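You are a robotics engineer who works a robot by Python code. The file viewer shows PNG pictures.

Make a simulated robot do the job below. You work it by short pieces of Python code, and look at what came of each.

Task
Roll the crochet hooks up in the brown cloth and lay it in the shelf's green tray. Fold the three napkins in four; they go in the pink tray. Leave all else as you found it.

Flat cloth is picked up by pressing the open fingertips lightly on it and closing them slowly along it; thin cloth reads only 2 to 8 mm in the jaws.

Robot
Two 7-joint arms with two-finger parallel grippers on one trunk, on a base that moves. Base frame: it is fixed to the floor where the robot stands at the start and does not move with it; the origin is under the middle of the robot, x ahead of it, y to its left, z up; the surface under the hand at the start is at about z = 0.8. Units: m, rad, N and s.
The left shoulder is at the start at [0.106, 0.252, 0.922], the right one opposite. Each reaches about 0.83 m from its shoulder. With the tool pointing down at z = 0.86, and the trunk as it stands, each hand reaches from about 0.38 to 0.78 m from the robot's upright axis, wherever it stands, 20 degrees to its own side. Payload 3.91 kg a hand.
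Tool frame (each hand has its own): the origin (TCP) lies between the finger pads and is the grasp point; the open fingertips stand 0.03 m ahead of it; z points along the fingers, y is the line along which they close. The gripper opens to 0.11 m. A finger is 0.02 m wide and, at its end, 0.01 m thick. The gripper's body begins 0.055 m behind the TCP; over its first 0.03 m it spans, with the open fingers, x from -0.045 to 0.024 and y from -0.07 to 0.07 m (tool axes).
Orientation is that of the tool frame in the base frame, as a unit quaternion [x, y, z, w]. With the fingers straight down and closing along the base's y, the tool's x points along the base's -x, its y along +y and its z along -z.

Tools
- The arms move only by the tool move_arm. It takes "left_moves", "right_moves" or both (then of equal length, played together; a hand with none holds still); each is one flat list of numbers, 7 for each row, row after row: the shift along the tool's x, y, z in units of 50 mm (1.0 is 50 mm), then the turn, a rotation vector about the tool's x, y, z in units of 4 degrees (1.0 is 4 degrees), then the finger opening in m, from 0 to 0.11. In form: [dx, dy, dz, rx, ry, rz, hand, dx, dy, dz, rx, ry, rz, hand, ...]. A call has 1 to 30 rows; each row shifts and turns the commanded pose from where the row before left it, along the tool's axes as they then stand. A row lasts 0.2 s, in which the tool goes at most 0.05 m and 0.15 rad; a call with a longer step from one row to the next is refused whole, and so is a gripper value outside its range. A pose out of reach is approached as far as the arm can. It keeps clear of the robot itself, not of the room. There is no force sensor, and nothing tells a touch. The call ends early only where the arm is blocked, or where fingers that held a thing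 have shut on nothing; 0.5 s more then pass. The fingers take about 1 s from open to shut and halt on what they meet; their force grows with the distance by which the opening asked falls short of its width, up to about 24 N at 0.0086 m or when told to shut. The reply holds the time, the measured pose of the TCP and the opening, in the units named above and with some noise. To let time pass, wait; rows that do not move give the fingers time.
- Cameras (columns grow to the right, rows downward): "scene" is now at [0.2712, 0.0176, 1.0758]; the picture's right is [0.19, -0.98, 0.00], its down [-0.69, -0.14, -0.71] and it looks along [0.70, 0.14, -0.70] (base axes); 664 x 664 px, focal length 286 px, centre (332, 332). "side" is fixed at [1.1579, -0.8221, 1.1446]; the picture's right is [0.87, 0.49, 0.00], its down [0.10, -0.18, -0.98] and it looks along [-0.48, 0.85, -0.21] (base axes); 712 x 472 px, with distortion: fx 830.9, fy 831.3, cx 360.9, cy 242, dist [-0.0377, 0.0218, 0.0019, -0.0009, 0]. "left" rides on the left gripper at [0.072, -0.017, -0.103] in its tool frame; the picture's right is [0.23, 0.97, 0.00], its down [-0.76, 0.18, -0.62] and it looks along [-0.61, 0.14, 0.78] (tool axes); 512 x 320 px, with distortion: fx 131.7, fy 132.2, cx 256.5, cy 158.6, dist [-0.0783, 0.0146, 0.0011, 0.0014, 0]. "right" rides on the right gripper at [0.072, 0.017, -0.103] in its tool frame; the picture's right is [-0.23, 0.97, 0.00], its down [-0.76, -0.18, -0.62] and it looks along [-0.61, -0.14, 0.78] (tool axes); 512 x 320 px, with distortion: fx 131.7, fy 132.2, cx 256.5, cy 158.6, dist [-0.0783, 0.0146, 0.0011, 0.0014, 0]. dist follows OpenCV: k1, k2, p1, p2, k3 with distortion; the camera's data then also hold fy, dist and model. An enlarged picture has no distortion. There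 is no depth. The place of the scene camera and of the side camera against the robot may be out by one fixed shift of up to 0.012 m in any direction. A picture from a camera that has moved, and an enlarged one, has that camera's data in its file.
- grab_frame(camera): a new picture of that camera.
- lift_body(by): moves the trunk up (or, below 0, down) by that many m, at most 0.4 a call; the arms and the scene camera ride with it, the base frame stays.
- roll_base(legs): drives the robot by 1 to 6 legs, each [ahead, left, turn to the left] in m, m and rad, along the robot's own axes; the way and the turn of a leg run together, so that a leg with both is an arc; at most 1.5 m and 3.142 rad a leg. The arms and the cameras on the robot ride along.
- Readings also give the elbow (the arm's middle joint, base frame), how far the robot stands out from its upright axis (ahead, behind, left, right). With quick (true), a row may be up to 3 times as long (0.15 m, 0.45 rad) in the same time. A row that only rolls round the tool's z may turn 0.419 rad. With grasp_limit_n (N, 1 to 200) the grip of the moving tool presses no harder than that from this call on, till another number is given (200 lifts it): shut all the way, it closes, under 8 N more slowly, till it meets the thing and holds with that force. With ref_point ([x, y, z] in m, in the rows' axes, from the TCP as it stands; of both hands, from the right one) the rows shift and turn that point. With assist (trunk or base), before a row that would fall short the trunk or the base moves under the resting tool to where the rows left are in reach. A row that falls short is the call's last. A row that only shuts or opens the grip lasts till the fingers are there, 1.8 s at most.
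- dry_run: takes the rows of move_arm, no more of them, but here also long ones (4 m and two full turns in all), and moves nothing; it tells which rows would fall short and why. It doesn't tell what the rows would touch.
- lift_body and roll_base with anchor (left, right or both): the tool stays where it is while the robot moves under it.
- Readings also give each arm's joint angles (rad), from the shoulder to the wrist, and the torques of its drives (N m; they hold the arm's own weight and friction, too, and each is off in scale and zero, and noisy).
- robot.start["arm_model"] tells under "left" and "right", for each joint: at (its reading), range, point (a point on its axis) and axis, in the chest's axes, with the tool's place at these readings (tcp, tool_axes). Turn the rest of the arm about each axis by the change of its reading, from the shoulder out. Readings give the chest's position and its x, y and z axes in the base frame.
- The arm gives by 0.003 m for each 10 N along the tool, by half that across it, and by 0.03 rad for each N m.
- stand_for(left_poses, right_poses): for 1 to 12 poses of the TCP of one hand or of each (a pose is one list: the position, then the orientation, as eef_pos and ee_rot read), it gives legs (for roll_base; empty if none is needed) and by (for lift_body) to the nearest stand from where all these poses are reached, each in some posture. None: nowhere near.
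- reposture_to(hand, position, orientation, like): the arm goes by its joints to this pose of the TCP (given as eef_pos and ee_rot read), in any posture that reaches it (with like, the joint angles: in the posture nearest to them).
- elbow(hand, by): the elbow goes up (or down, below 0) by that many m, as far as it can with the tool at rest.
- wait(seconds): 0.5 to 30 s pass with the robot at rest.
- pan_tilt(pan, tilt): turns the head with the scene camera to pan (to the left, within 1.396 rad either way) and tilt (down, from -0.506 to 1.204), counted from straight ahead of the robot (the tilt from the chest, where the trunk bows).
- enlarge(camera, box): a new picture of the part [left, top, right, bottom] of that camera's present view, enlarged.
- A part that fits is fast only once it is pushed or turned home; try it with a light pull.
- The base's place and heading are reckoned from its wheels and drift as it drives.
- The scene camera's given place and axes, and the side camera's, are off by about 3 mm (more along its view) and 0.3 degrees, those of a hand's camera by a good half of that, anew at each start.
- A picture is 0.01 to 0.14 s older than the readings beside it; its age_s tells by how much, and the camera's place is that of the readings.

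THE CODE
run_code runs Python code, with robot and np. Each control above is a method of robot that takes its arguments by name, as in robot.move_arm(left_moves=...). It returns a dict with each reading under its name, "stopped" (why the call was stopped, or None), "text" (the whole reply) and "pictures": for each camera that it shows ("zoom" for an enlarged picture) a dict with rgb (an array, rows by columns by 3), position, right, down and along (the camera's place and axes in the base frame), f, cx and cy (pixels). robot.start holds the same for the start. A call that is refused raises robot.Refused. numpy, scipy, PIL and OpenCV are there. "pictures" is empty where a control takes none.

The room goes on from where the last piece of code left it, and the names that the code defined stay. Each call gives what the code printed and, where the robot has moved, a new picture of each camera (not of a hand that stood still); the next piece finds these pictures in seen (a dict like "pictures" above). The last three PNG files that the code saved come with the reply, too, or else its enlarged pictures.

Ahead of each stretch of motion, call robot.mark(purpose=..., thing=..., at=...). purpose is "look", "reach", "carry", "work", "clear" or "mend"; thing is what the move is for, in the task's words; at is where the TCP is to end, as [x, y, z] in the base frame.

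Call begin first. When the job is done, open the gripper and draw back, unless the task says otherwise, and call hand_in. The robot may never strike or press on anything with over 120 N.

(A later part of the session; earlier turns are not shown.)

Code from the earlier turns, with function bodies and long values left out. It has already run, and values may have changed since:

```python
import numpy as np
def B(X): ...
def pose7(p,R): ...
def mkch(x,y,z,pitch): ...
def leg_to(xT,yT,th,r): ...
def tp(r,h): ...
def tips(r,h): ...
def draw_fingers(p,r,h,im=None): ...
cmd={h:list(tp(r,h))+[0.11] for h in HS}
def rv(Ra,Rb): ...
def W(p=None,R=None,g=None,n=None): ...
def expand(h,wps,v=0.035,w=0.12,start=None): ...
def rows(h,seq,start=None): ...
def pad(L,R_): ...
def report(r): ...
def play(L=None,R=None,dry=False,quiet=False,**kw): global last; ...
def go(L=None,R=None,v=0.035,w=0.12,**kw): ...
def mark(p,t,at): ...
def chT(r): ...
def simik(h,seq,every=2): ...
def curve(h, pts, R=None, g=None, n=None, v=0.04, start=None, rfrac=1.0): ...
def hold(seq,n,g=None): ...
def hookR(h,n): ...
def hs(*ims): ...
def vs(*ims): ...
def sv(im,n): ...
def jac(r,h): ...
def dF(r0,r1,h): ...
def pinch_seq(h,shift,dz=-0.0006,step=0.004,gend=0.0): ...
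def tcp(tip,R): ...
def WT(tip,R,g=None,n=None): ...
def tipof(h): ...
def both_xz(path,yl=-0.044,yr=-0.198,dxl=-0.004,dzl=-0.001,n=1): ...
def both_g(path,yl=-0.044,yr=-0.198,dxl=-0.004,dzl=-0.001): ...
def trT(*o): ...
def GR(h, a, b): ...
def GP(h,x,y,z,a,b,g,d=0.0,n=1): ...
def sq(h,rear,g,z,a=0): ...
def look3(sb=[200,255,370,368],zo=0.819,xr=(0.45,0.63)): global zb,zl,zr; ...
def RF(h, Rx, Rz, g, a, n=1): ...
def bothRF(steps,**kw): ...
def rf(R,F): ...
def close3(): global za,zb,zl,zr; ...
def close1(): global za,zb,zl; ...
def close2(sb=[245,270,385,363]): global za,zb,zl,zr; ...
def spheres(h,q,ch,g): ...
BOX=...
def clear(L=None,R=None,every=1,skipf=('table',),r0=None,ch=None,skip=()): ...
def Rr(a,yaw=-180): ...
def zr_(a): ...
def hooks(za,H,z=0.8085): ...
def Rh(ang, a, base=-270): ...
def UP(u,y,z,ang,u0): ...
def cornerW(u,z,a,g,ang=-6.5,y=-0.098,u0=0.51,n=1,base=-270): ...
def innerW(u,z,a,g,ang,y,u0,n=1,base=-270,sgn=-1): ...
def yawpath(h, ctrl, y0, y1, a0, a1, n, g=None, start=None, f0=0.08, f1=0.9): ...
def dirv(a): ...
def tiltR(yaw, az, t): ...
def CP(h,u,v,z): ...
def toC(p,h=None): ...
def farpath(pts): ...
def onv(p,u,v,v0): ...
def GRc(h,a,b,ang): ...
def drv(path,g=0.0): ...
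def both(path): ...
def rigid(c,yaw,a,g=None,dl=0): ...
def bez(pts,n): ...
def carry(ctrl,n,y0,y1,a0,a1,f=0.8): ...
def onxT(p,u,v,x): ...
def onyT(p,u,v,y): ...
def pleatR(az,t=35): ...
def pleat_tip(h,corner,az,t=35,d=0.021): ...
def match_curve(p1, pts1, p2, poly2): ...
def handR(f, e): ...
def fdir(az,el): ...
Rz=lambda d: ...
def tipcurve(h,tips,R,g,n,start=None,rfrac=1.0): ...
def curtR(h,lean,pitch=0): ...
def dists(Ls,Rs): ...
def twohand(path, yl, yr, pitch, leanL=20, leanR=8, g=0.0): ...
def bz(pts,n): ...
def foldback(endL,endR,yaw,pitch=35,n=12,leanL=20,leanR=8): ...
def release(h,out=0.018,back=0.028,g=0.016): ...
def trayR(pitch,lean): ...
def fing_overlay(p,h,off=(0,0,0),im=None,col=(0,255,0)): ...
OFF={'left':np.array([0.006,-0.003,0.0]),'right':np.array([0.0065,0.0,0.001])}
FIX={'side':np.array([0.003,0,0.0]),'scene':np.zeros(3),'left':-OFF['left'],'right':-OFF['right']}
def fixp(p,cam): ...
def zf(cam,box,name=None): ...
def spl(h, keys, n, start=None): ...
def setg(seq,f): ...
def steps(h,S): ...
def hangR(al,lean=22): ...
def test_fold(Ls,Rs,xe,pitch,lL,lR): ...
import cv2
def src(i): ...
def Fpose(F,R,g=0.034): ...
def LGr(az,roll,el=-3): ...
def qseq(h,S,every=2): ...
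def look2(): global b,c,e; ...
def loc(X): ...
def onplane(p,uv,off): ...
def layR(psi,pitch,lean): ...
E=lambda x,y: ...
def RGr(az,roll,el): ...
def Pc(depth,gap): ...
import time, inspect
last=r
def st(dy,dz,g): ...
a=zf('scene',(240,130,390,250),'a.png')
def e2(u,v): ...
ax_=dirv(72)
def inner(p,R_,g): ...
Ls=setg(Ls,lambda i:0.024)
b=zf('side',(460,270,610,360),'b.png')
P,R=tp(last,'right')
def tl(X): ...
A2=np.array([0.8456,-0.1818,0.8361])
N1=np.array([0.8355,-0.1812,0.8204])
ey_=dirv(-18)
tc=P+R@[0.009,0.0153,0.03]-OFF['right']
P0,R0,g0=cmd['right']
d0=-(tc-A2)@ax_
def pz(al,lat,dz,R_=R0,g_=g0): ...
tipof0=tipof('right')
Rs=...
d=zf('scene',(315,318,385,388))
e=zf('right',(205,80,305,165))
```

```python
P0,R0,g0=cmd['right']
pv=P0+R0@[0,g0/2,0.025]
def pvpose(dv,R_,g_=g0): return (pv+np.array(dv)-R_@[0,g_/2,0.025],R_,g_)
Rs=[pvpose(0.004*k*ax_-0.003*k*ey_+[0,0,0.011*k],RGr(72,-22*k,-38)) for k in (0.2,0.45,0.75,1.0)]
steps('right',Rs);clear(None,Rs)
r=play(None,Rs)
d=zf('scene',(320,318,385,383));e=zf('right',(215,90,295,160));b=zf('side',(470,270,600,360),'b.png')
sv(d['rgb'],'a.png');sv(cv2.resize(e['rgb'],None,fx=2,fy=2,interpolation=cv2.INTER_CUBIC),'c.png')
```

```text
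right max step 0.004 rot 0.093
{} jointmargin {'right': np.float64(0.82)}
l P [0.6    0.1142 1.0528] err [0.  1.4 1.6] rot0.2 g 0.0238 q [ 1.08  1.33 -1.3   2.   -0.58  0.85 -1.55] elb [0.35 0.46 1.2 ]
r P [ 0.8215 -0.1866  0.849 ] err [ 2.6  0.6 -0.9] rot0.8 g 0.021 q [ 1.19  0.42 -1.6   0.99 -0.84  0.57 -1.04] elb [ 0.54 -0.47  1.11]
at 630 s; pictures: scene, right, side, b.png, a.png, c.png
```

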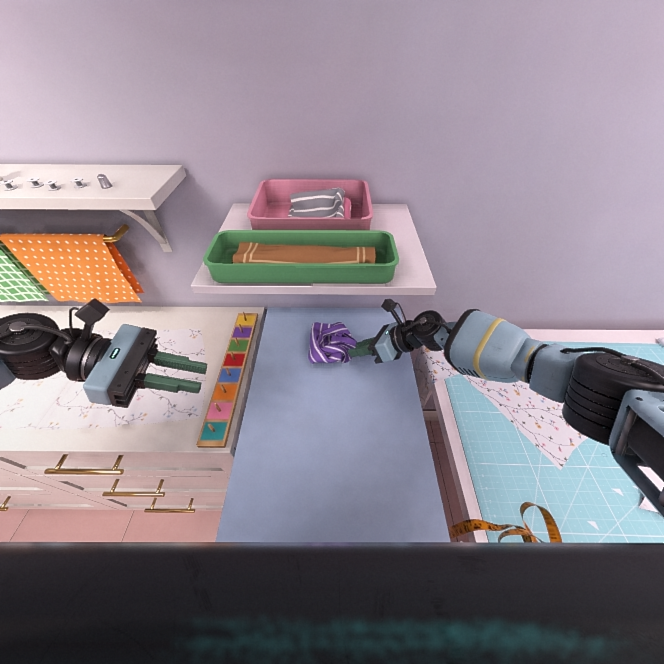

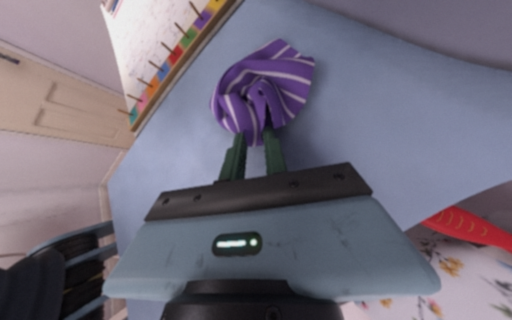

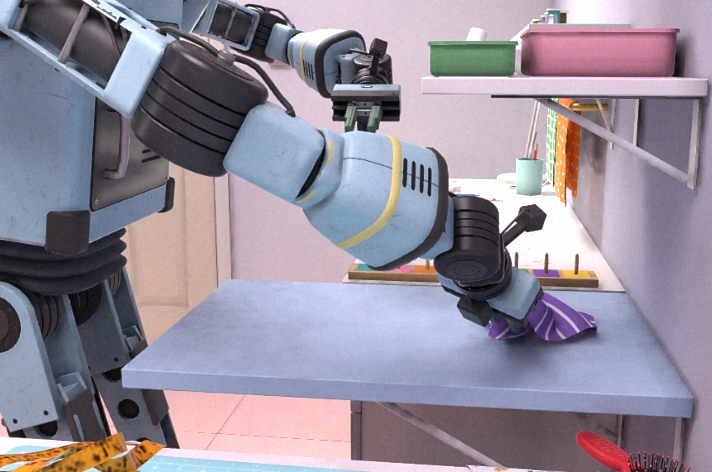

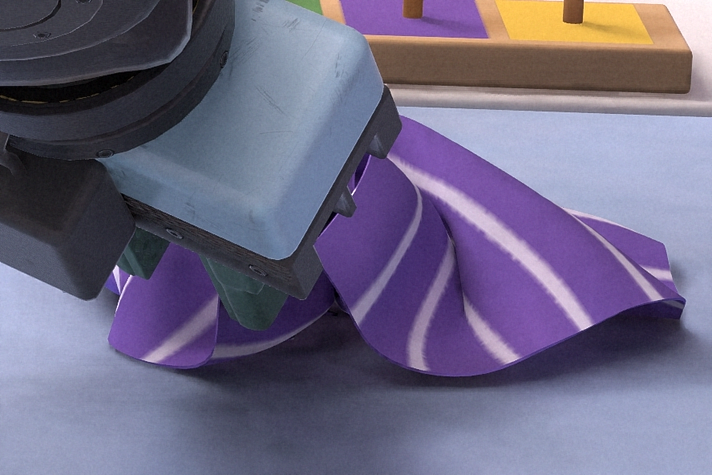

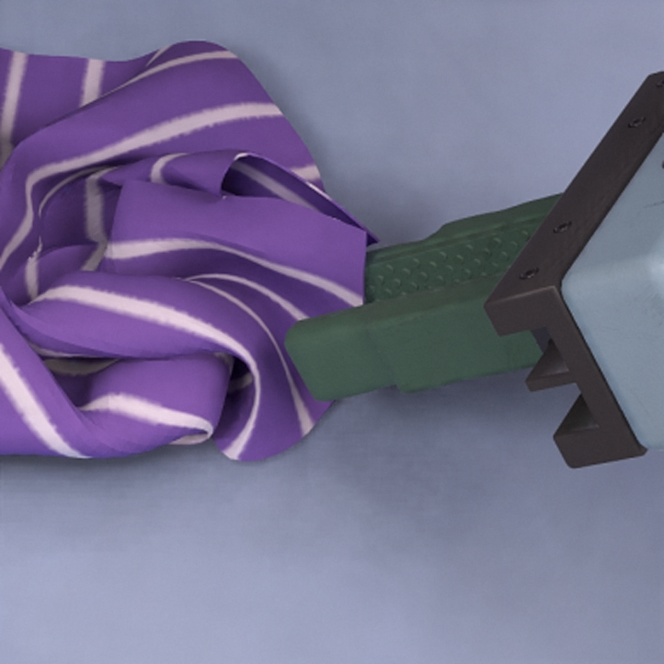

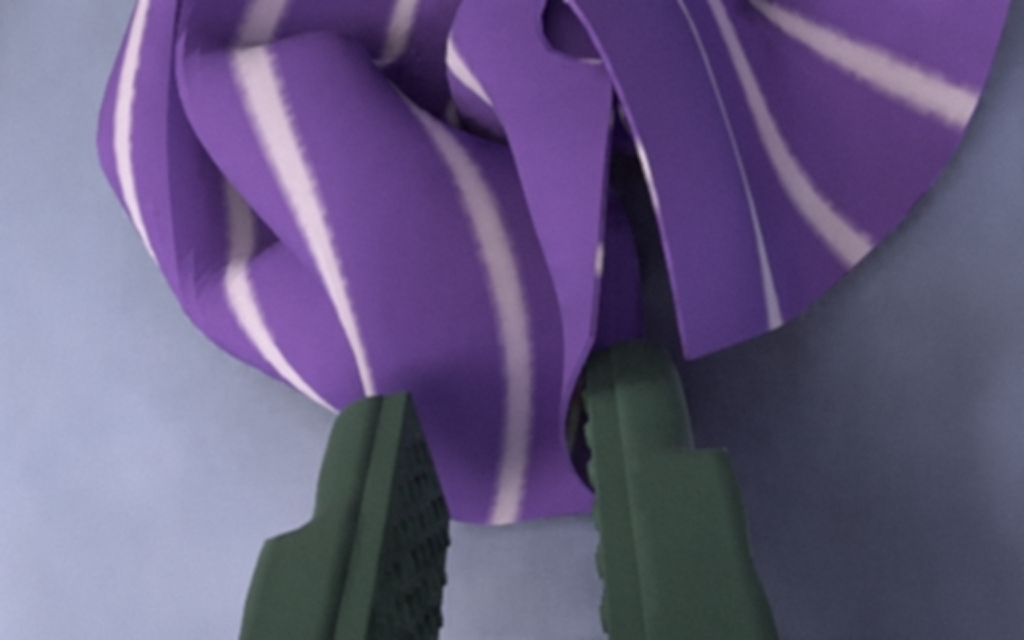

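```python
P,R=tp(last,'right')
K,er=trT((d,366,229),e2(595,343));print(K,er,tl(K))
for k,v in {'n1':[(d,362,297),e2(570,440)],'edge':[(d,222,196),e2(612,95)]}.items():
    X,er=trT(*v);print(k,X,er,tl(X),(tl(X)-tl(K))/np.linalg.norm(X-K))
```

```text
[ 0.8364 -0.1729  0.8494] [0.0002, 0.0002] [0.0174 0.0117 0.0145]
n1 [ 0.8261 -0.172   0.8345] [0.0005, 0.0005] [0.0018 0.0059 0.0219] [-0.8583 -0.3191  0.4071]
edge [ 0.8594 -0.1375  0.8331] [0.0015, 0.0015] [0.0324 0.0187 0.0566] [0.3317 0.1548 0.9308]
at 630 s; pictures: none, as the robot has not moved
```

```python
P0,R0,g0=cmd['right'];eR=P-P0
RB=RGr(74,-22,-55)
Kt=K+[0.001,0,-0.001]
Pt=Kt+OFF['right']-eR-RB@[0.0,0.0095,0.011]
Rs=tipcurve('right',[Pt+0.03*RB[:,2]],RB,g0,5)
steps('right',Rs);print(clear(None,Rs));
r=play(None,Rs)
d=zf('scene',(320,318,385,383));e=zf('right',(215,90,295,160));b=zf('side',(470,270,600,360),'b.png')
sv(d['rgb'],'a.png');sv(cv2.resize(e['rgb'],None,fx=2,fy=2,interpolation=cv2.INTER_CUBIC),'c.png')
```

```text
right max step 0.005 rot 0.075
{('right', 'shelf'): (np.float64(0.014), 4, 'fore'), ('right', 'brR'): (np.float64(0.02), 4, 'wrist'), ('right', 'stR'): (np.float64(0.039), 1, 'cam')} jointmargin {'right': np.float64(0.71)}
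{'left': array([ 1.084,  1.328, -1.302,  2.005, -0.576,  0.852, -1.552]), 'right': array([ 1.326 ,  0.3132, -1.6881,  0.9485, -1.2259,  0.7232, -0.6788])}
l P [0.6002 0.1143 1.0528] err [0.2 1.4 1.6] rot0.2 g 0.0238 q [ 1.08  1.33 -1.31  2.   -0.58  0.85 -1.55] elb [0.35 0.46 1.2 ]
r P [ 0.8334 -0.1752  0.8594] err [ 2.2  0.2 -1.1] rot0.6 g 0.021 q [ 1.41  0.28 -1.9   0.91 -0.96  0.65 -0.79] elb [ 0.57 -0.43  1.16]
at 632 s; pictures: scene, right, side, b.png, a.png, c.png
```

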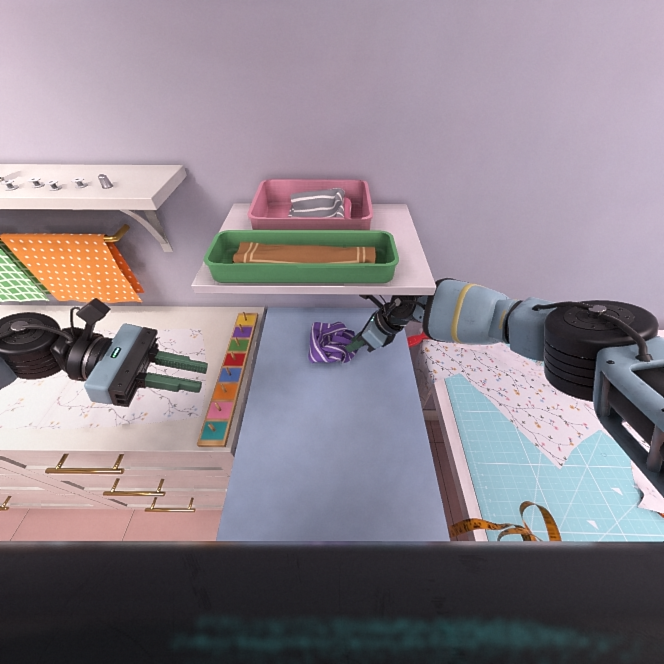

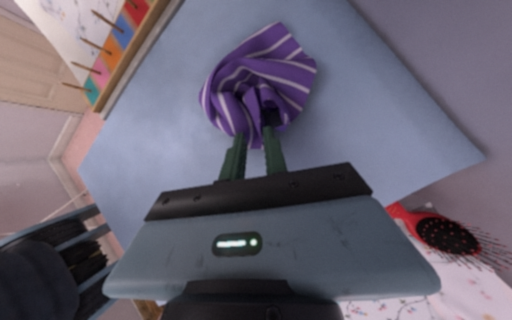

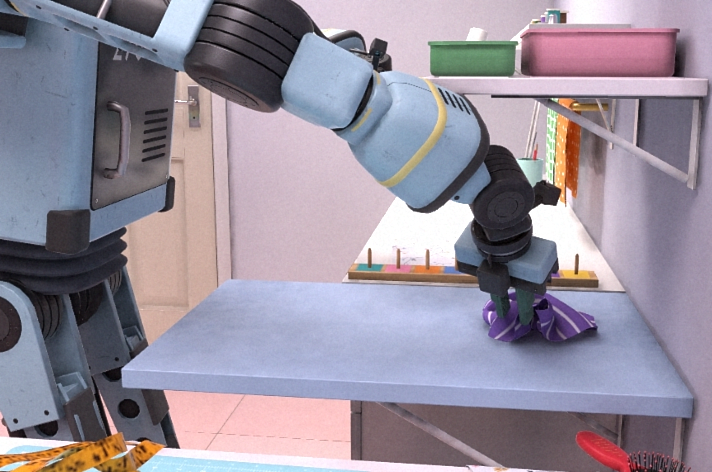

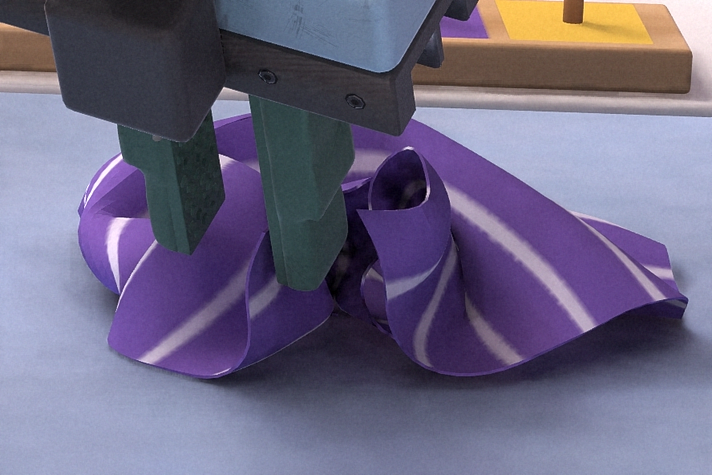

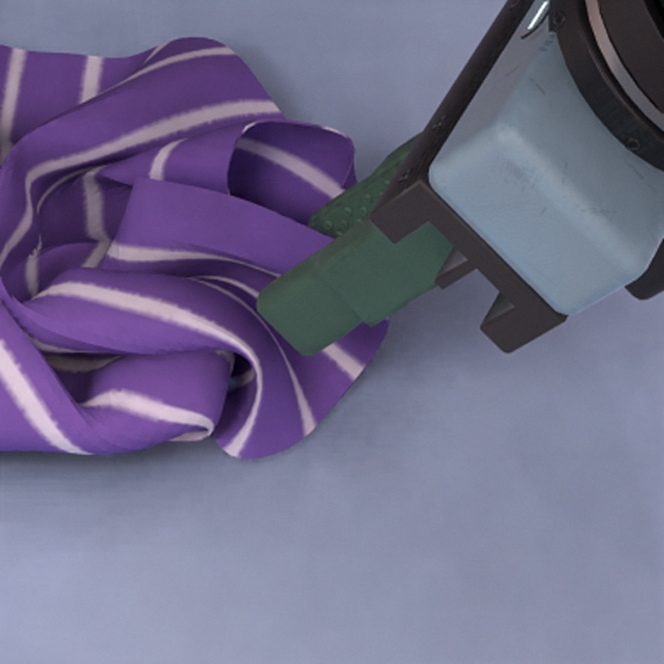

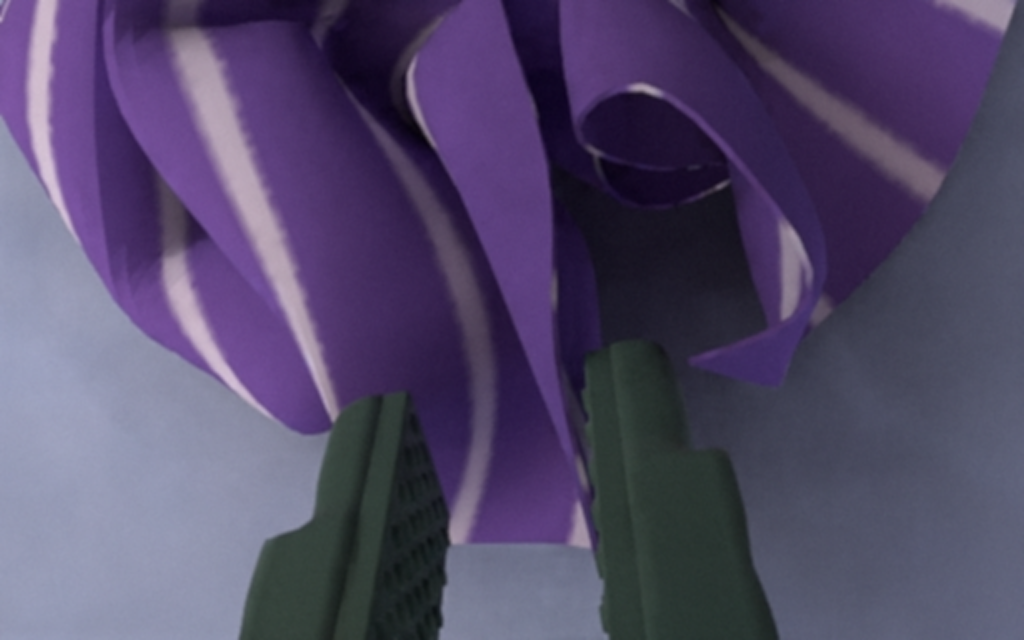

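```python
P,R=tp(last,'right')
b=zf('side',(495,295,540,340));e=zf('right',(240,120,285,165))
sv(fing_overlay(b,'right',OFF['right']),'b.png');sv(cv2.resize(np.clip((e['rgb'].astype(float)-20)*1.6,0,255).astype(np.uint8),None,fx=2,fy=2,interpolation=cv2.INTER_CUBIC),'c.png')
c=zf('left',(160,85,215,125));sv(cv2.resize(c['rgb'],None,fx=2,fy=2,interpolation=cv2.INTER_CUBIC),'a.png')
```

```text
at 632 s; pictures: b.png, c.png, a.png
```

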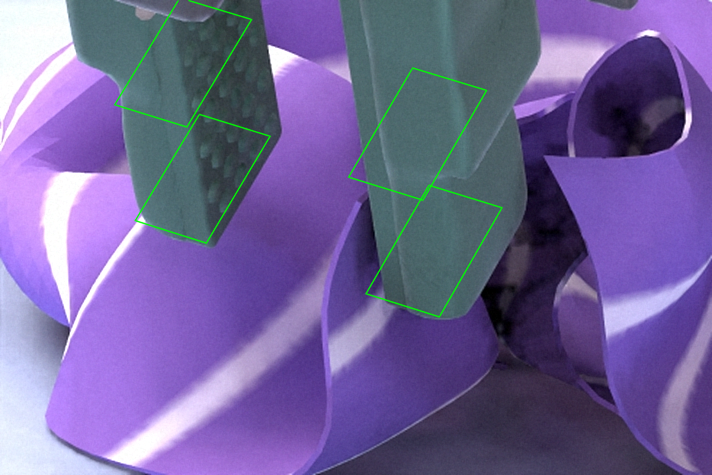

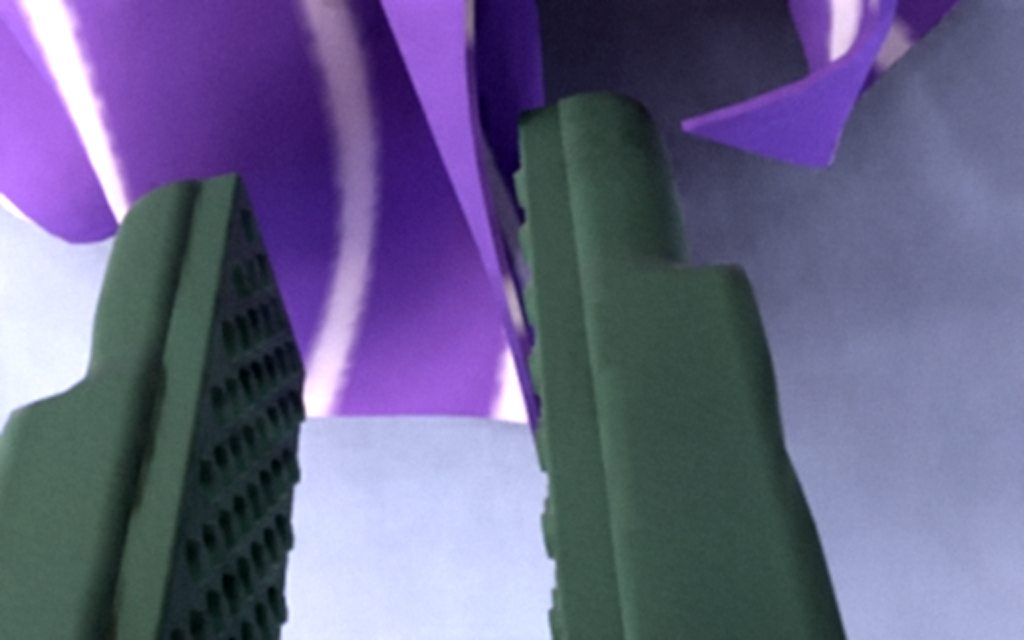

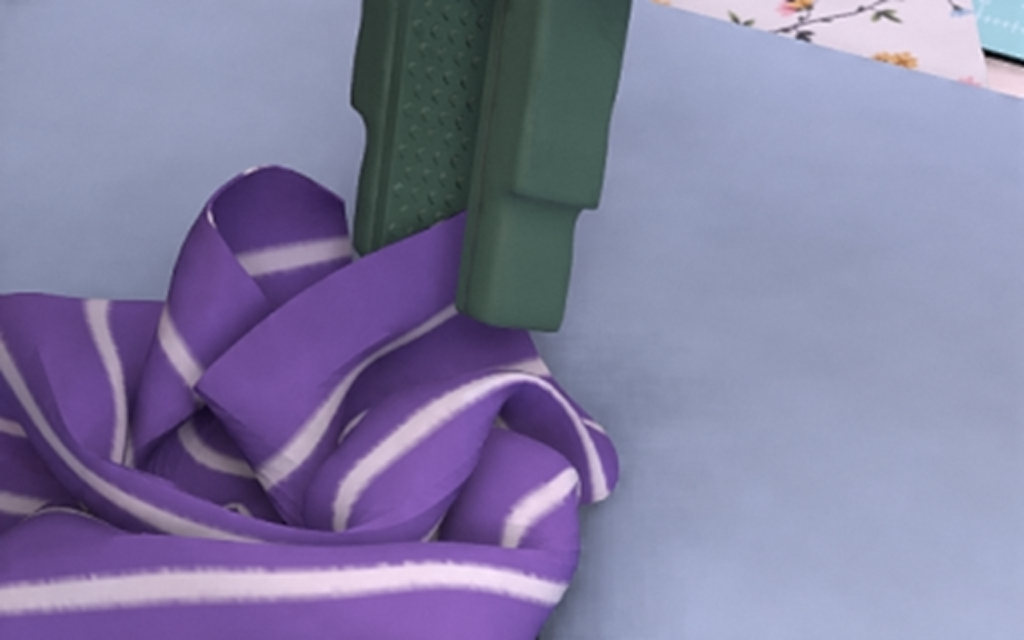

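```python
K,er=trT((b,363,196),e2(540,440));print(K,er,tl(K))
X=match_curve(b,[(326,300)],e,[(270,220),(260,200),(250,170),(245,150)]);print(tl(X[0]))
X=match_curve(c,[(178,130),(150,142)],e,[(262,190),(247,140),(238,75),(234,0)]);print([tl(x) for x in X])
```

```text
[ 0.8335 -0.178   0.8425] [0.0023, 0.0023] [-0.008   0.0091  0.0125]
(326, 300) [246. 153.] [ 0.832  -0.1649  0.825 ] [0.0006, 0.0006]
[-0.0091  0.0043  0.0338]
(178, 130) [239.  81.] [ 0.8401 -0.1585  0.844 ] [0.0, 0.0]
(150, 142) [234.   0.] [ 0.847  -0.1482  0.8436] [0.0004, 0.0004]
[array([0.0095, 0.0063, 0.023 ]), array([0.0196, 0.008 , 0.03  ])]
at 632 s; pictures: none, as the robot has not moved
```

```python
P0,R0,g0=cmd['right']
Rs=[(P0+R0@[-0.003,0.0003,0.002],R0,g0),(P0+R0@[-0.0065,0.0005,0.004],R0,g0),(P0+R0@[-0.0065,0.003,0.0042],R0,0.014),(P0+R0@[-0.0065,0.006,0.0042],R0,0.0),(P0+R0@[-0.0065,0.006,0.0042],R0,0.0)]
clear(None,Rs)
r=play(None,Rs)
b=zf('side',(490,290,545,345),'b.png');e=zf('right',(225,105,285,165));c=zf('left',(160,85,215,125))
sv(cv2.resize(np.clip((e['rgb'].astype(float)-20)*1.6,0,255).astype(np.uint8),None,fx=2,fy=2,interpolation=cv2.INTER_CUBIC),'c.png');sv(cv2.resize(c['rgb'],None,fx=2,fy=2,interpolation=cv2.INTER_CUBIC),'a.png')
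```

```text
{('right', 'shelf'): (np.float64(0.013), 0, 'fore'), ('right', 'brR'): (np.float64(0.022), 0, 'fore')} jointmargin {'right': np.float64(0.7)}
l P [0.6001 0.1143 1.0529] err [0.1 1.5 1.7] rot0.2 g 0.0238 q [ 1.08  1.33 -1.31  2.   -0.58  0.85 -1.55] elb [0.35 0.46 1.2 ]
r P [ 0.8362 -0.1794  0.852 ] err [ 1.8  0.9 -0.7] rot0.7 g 0.0017 q [ 1.38  0.26 -1.88  0.86 -0.95  0.67 -0.84] elb [ 0.57 -0.42  1.15]
at 633 s; pictures: scene, right, side, b.png, c.png, a.png
```

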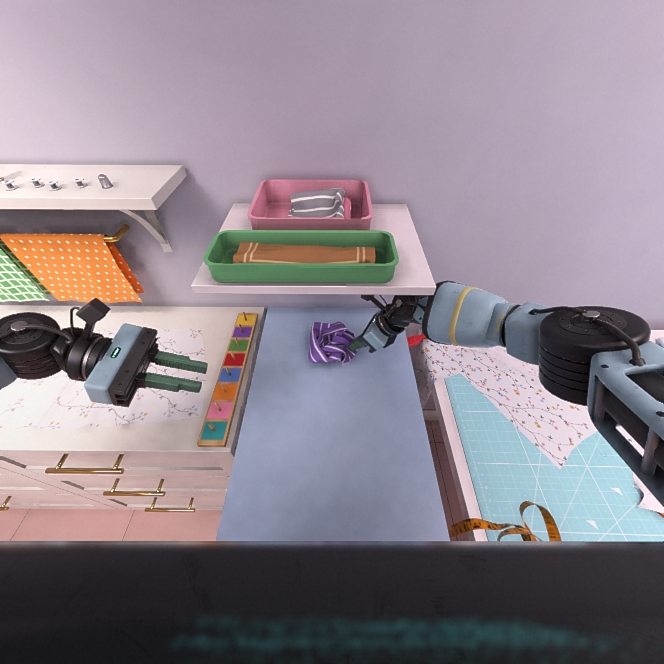

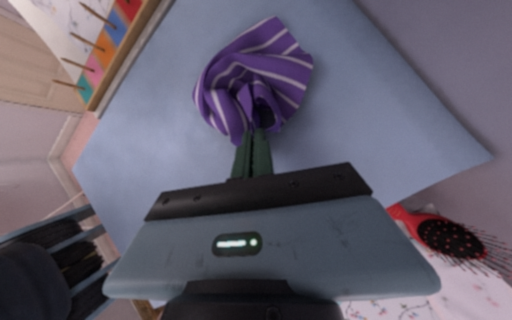

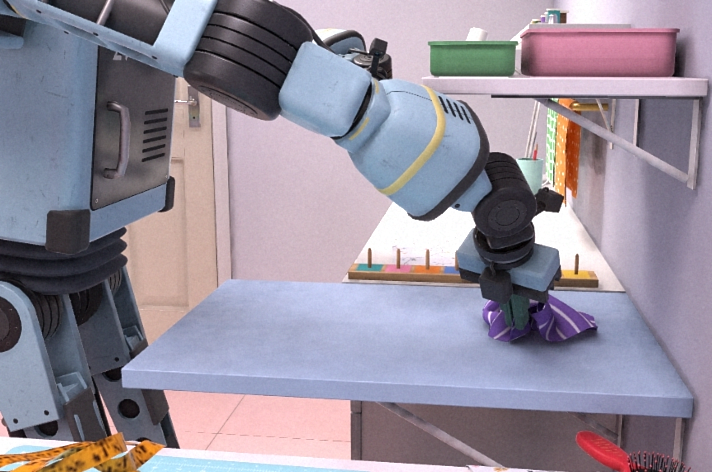

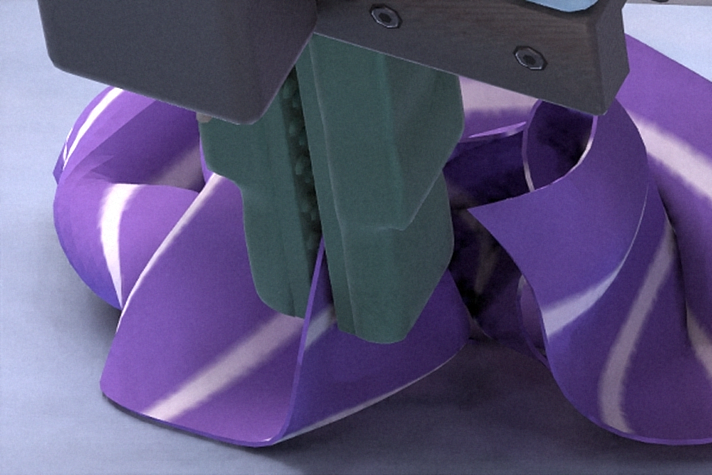

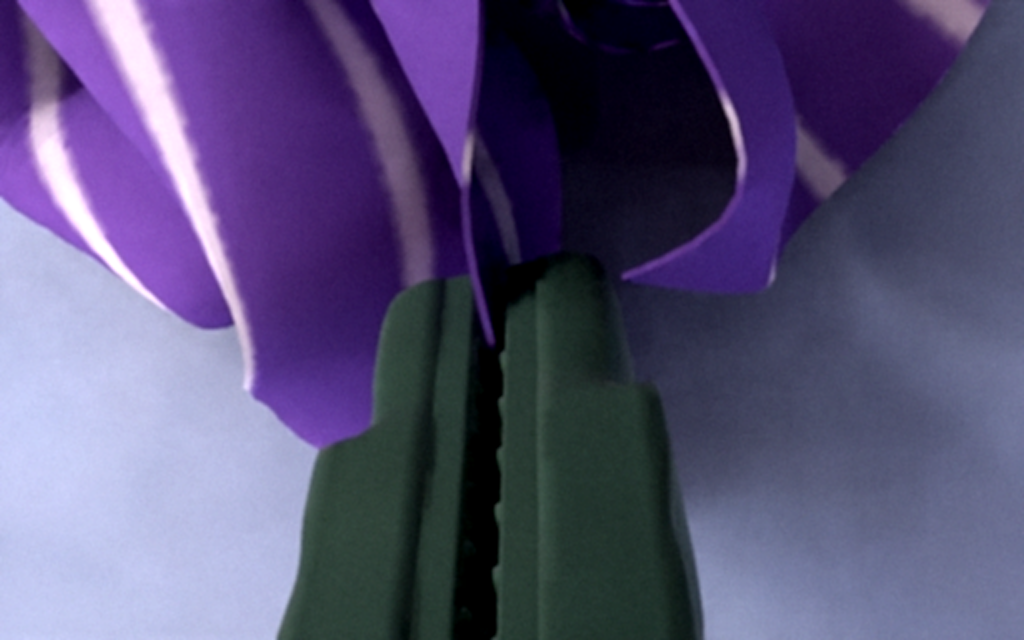

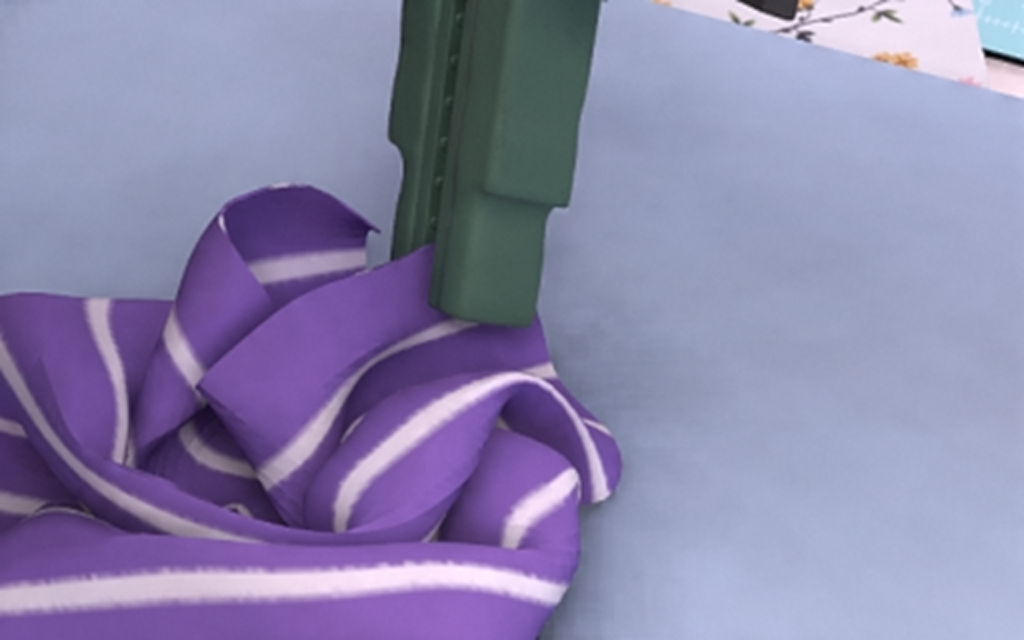

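```python
t0=tipof('right');print(t0)
n=30
Rs=spl('right',[(5,(0.785,-0.175,0.838),RGr(76,-16,-54)),(11,(0.675,-0.175,0.875),RGr(82,-8,-58)),(19,(0.61,-0.15,1.02),hangR(88,18)),(30,(0.595,-0.125,1.185),hangR(90,3))],n)
steps('right',Rs);print(clear(None,Rs));play(None,Rs,dry=True)
print(np.round([p+0.03*R_[:,2] for p,R_,g in Rs[:14]],3))
```

```text
[ 0.8391 -0.1637  0.8281]
right max step 0.022 rot 0.04
{('right', 'shelf'): (np.float64(0.019), 11, 'wrist'), ('right', 'brR'): (np.float64(0.028), 0, 'fore'), ('right', 'green'): (np.float64(0.036), 17, 'body')} jointmargin {'right': np.float64(0.44)}
{'left': array([ 1.08 ,  1.326, -1.306,  2.002, -0.576,  0.852, -1.553]), 'right': array([ 2.1627,  0.3269, -1.6382,  1.8674, -1.1174,  1.4742, -0.0518])}
30 rows: every row is in reach
[[ 0.833 -0.165  0.829]
 [ 0.824 -0.168  0.831]
 [ 0.813 -0.17   0.833]
 [ 0.8   -0.173  0.835]
 [ 0.785 -0.175  0.838]
 [ 0.768 -0.177  0.841]
 [ 0.749 -0.178  0.845]
 [ 0.729 -0.178  0.85 ]
 [ 0.71  -0.178  0.856]
 [ 0.692 -0.177  0.864]
 [ 0.675 -0.175  0.875]
 [ 0.661 -0.173  0.888]
 [ 0.649 -0.17   0.903]
 [ 0.638 -0.167  0.92 ]]
at 633 s; pictures: scene, side
```

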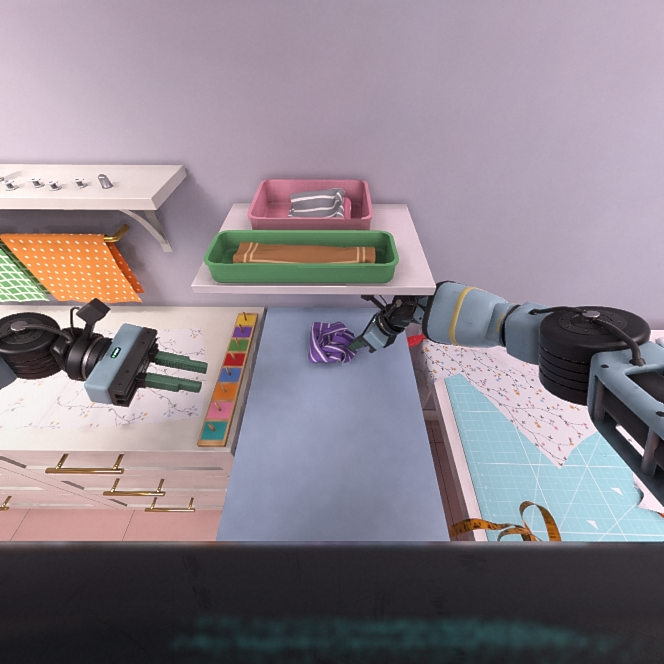

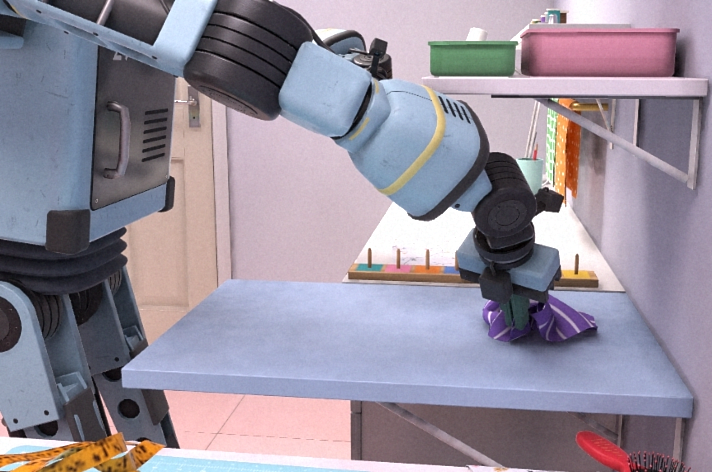

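```python
Rs=spl('right',[(5,(0.785,-0.185,0.836),RGr(75,-16,-48)),(11,(0.665,-0.19,0.865),RGr(80,-8,-50)),(19,(0.60,-0.16,1.01),hangR(87,24)),(30,(0.595,-0.125,1.185),hangR(90,3))],n)
steps('right',Rs);clear(None,Rs)
mark('carry','purple napkin',Rs[-1][0])
r=play(None,Rs)
time.sleep(2.5)
def look3(ab=(240,270,420,450),bb=(230,0,450,330),cb=(180,10,340,170),eb=(195,50,315,160)):
    global a,b,c,e
    a=zf('scene',ab,'a.png');b=zf('side',bb,'b.png');c=zf('left',cb);e=zf('right',eb)
    sv(vs(cv2.resize(c['rgb'],None,fx=2,fy=2,interpolation=cv2.INTER_CUBIC),cv2.resize(e['rgb'],None,fx=2,fy=2,interpolation=cv2.INTER_CUBIC)),'c.png')
look3()
```

```text
right max step 0.023 rot 0.045
{('right', 'shelf'): (np.float64(0.024), 0, 'fore'), ('right', 'brR'): (np.float64(0.033), 0, 'wrist')} jointmargin {'right': np.float64(0.36)}
l P [0.6001 0.1143 1.0528] err [0.1 1.5 1.6] rot0.2 g 0.0238 q [ 1.08  1.33 -1.3   2.   -0.58  0.85 -1.55] elb [0.35 0.46 1.2 ]
r P [ 0.5957 -0.1285  1.2151] err [ 0.7 -2.   0.1] rot0.8 g 0.0017 q [ 2.33  0.31 -1.82  1.87 -0.99  1.32 -0.15] elb [ 0.53 -0.44  1.45]
at 645 s; pictures: scene, right, side, a.png, b.png, c.png
```

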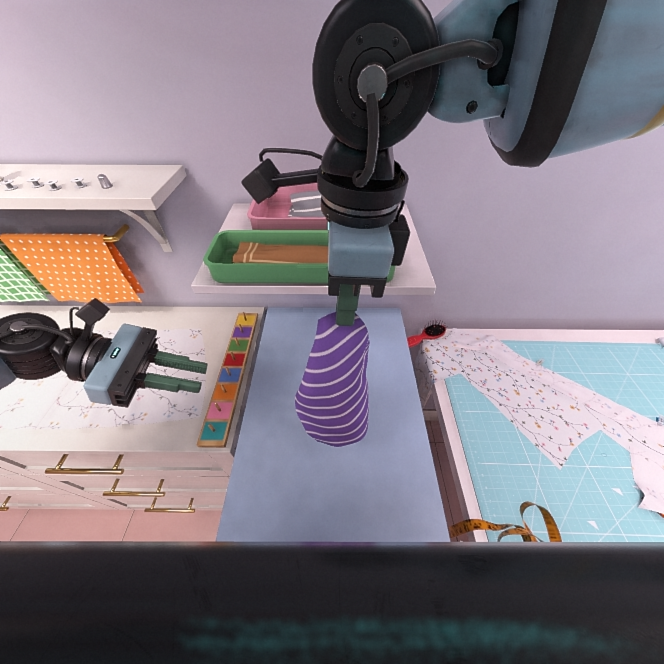

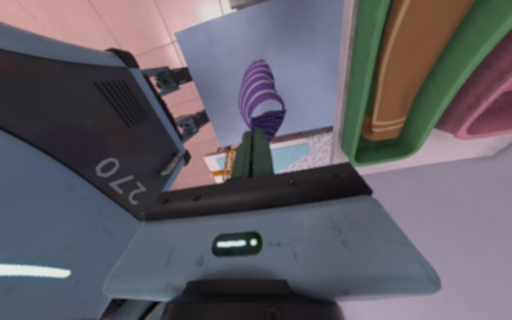

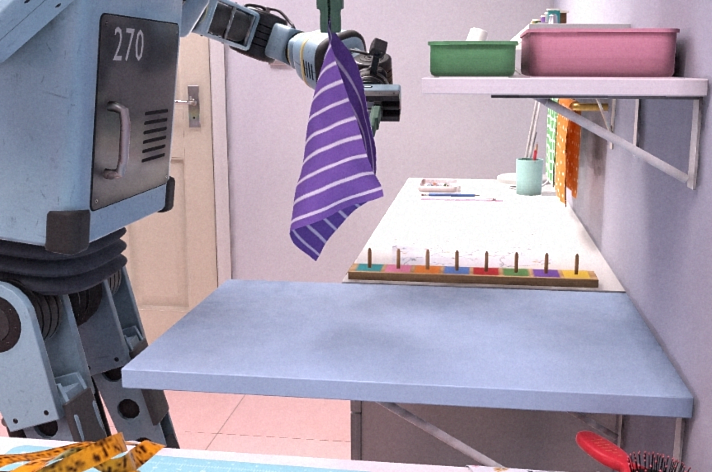

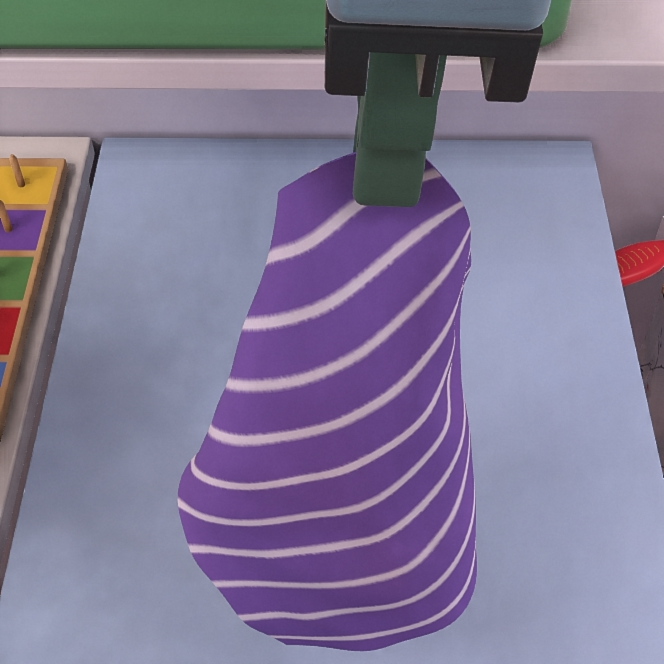

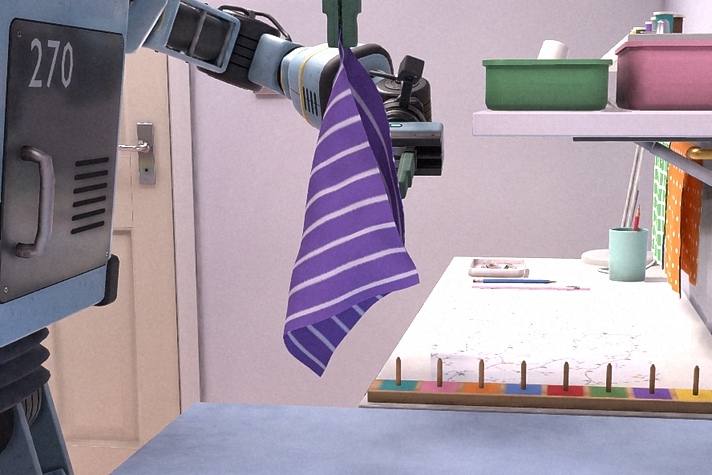

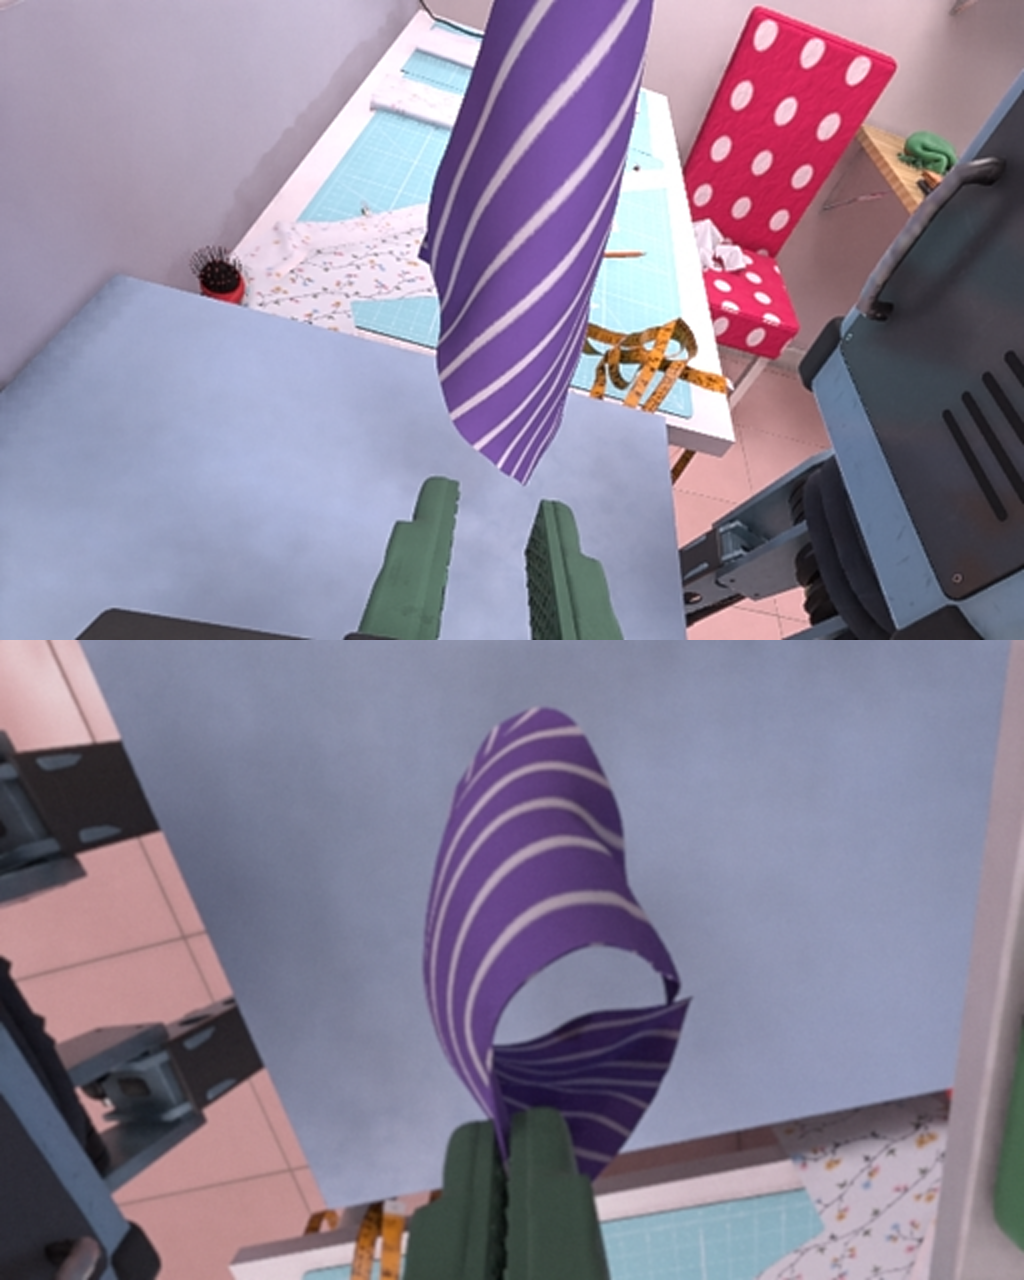

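```python
for al,lean in [(215,-15),(225,-20),(240,-20),(255,-20),(240,-32)]:
    n=int((al-90)/7.0)+2
    Rs=tipcurve('right',[(0.605,-0.115,1.185)],hangR(al,lean),0.0,n)
    print(al,lean,np.round(clear(None,Rs)['right'],2));play(None,Rs,dry=True)
```

```text
{} jointmargin {'right': np.float64(0.5)}
215 -15 [ 2.14  0.37 -1.58  2.02 -1.36  1.39 -2.09]
19 rows: every row is in reach
{} jointmargin {'right': np.float64(0.43)}
225 -20 [ 2.09  0.44 -1.54  2.09 -1.43  1.34 -2.23]
21 rows: every row is in reach
{} jointmargin {'right': np.float64(0.45)}
240 -20 [ 2.    0.47 -1.46  2.06 -1.41  1.36 -2.55]
23 rows: every row is in reach
{} jointmargin {'right': np.float64(0.15)}
255 -20 [ 1.86  0.47 -1.33  2.02 -1.39  1.45 -2.85]
25 rows: every row is in reach
{} jointmargin {'right': np.float64(0.29)}
240 -32 [ 1.98  0.59 -1.48  2.22 -1.56  1.17 -2.48]
23 rows: every row is in reach
at 645 s; pictures: scene, side
```

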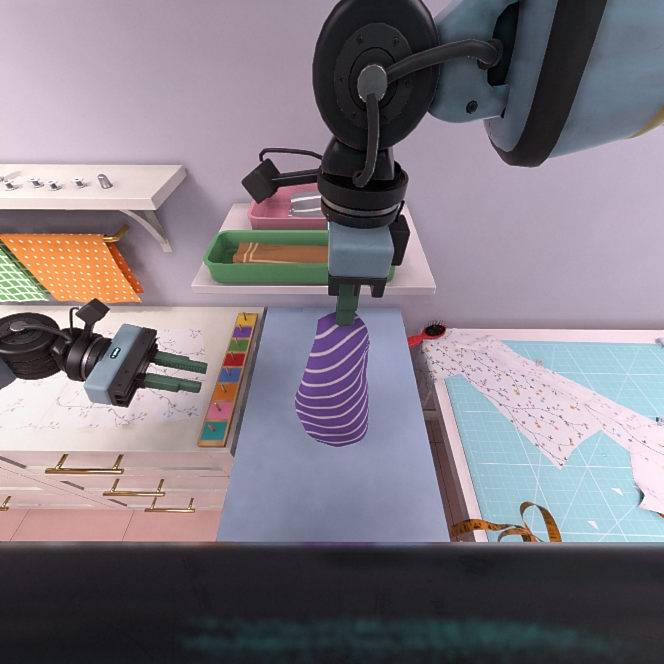

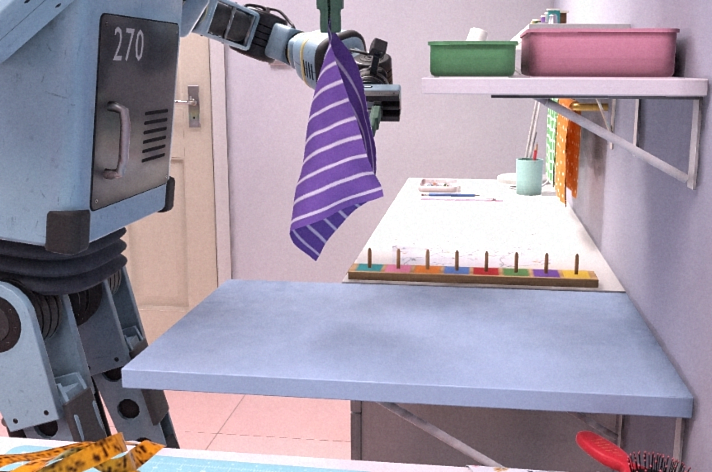

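```python
Rs=tipcurve('right',[(0.605,-0.115,1.185)],hangR(235,-20),0.0,23)
steps('right',Rs)
mark('work','purple napkin',Rs[-1][0])
r=play(None,Rs);time.sleep(2.5)
look3()
```

```text
right max step 0.001 rot 0.133
l P [0.6001 0.1144 1.0531] err [0.1 1.6 1.9] rot0.1 g 0.0238 q [ 1.08  1.32 -1.31  2.   -0.58  0.85 -1.55] elb [0.35 0.46 1.2 ]
r P [ 0.6005 -0.1245  1.2126] err [ 1.4 -1.1 -0.6] rot0.8 g 0.0017 q [ 2.09  0.46 -1.56  2.07 -1.38  1.29 -2.48] elb [ 0.55 -0.49  1.38]
at 652 s; pictures: scene, right, side, a.png, b.png, c.png
```

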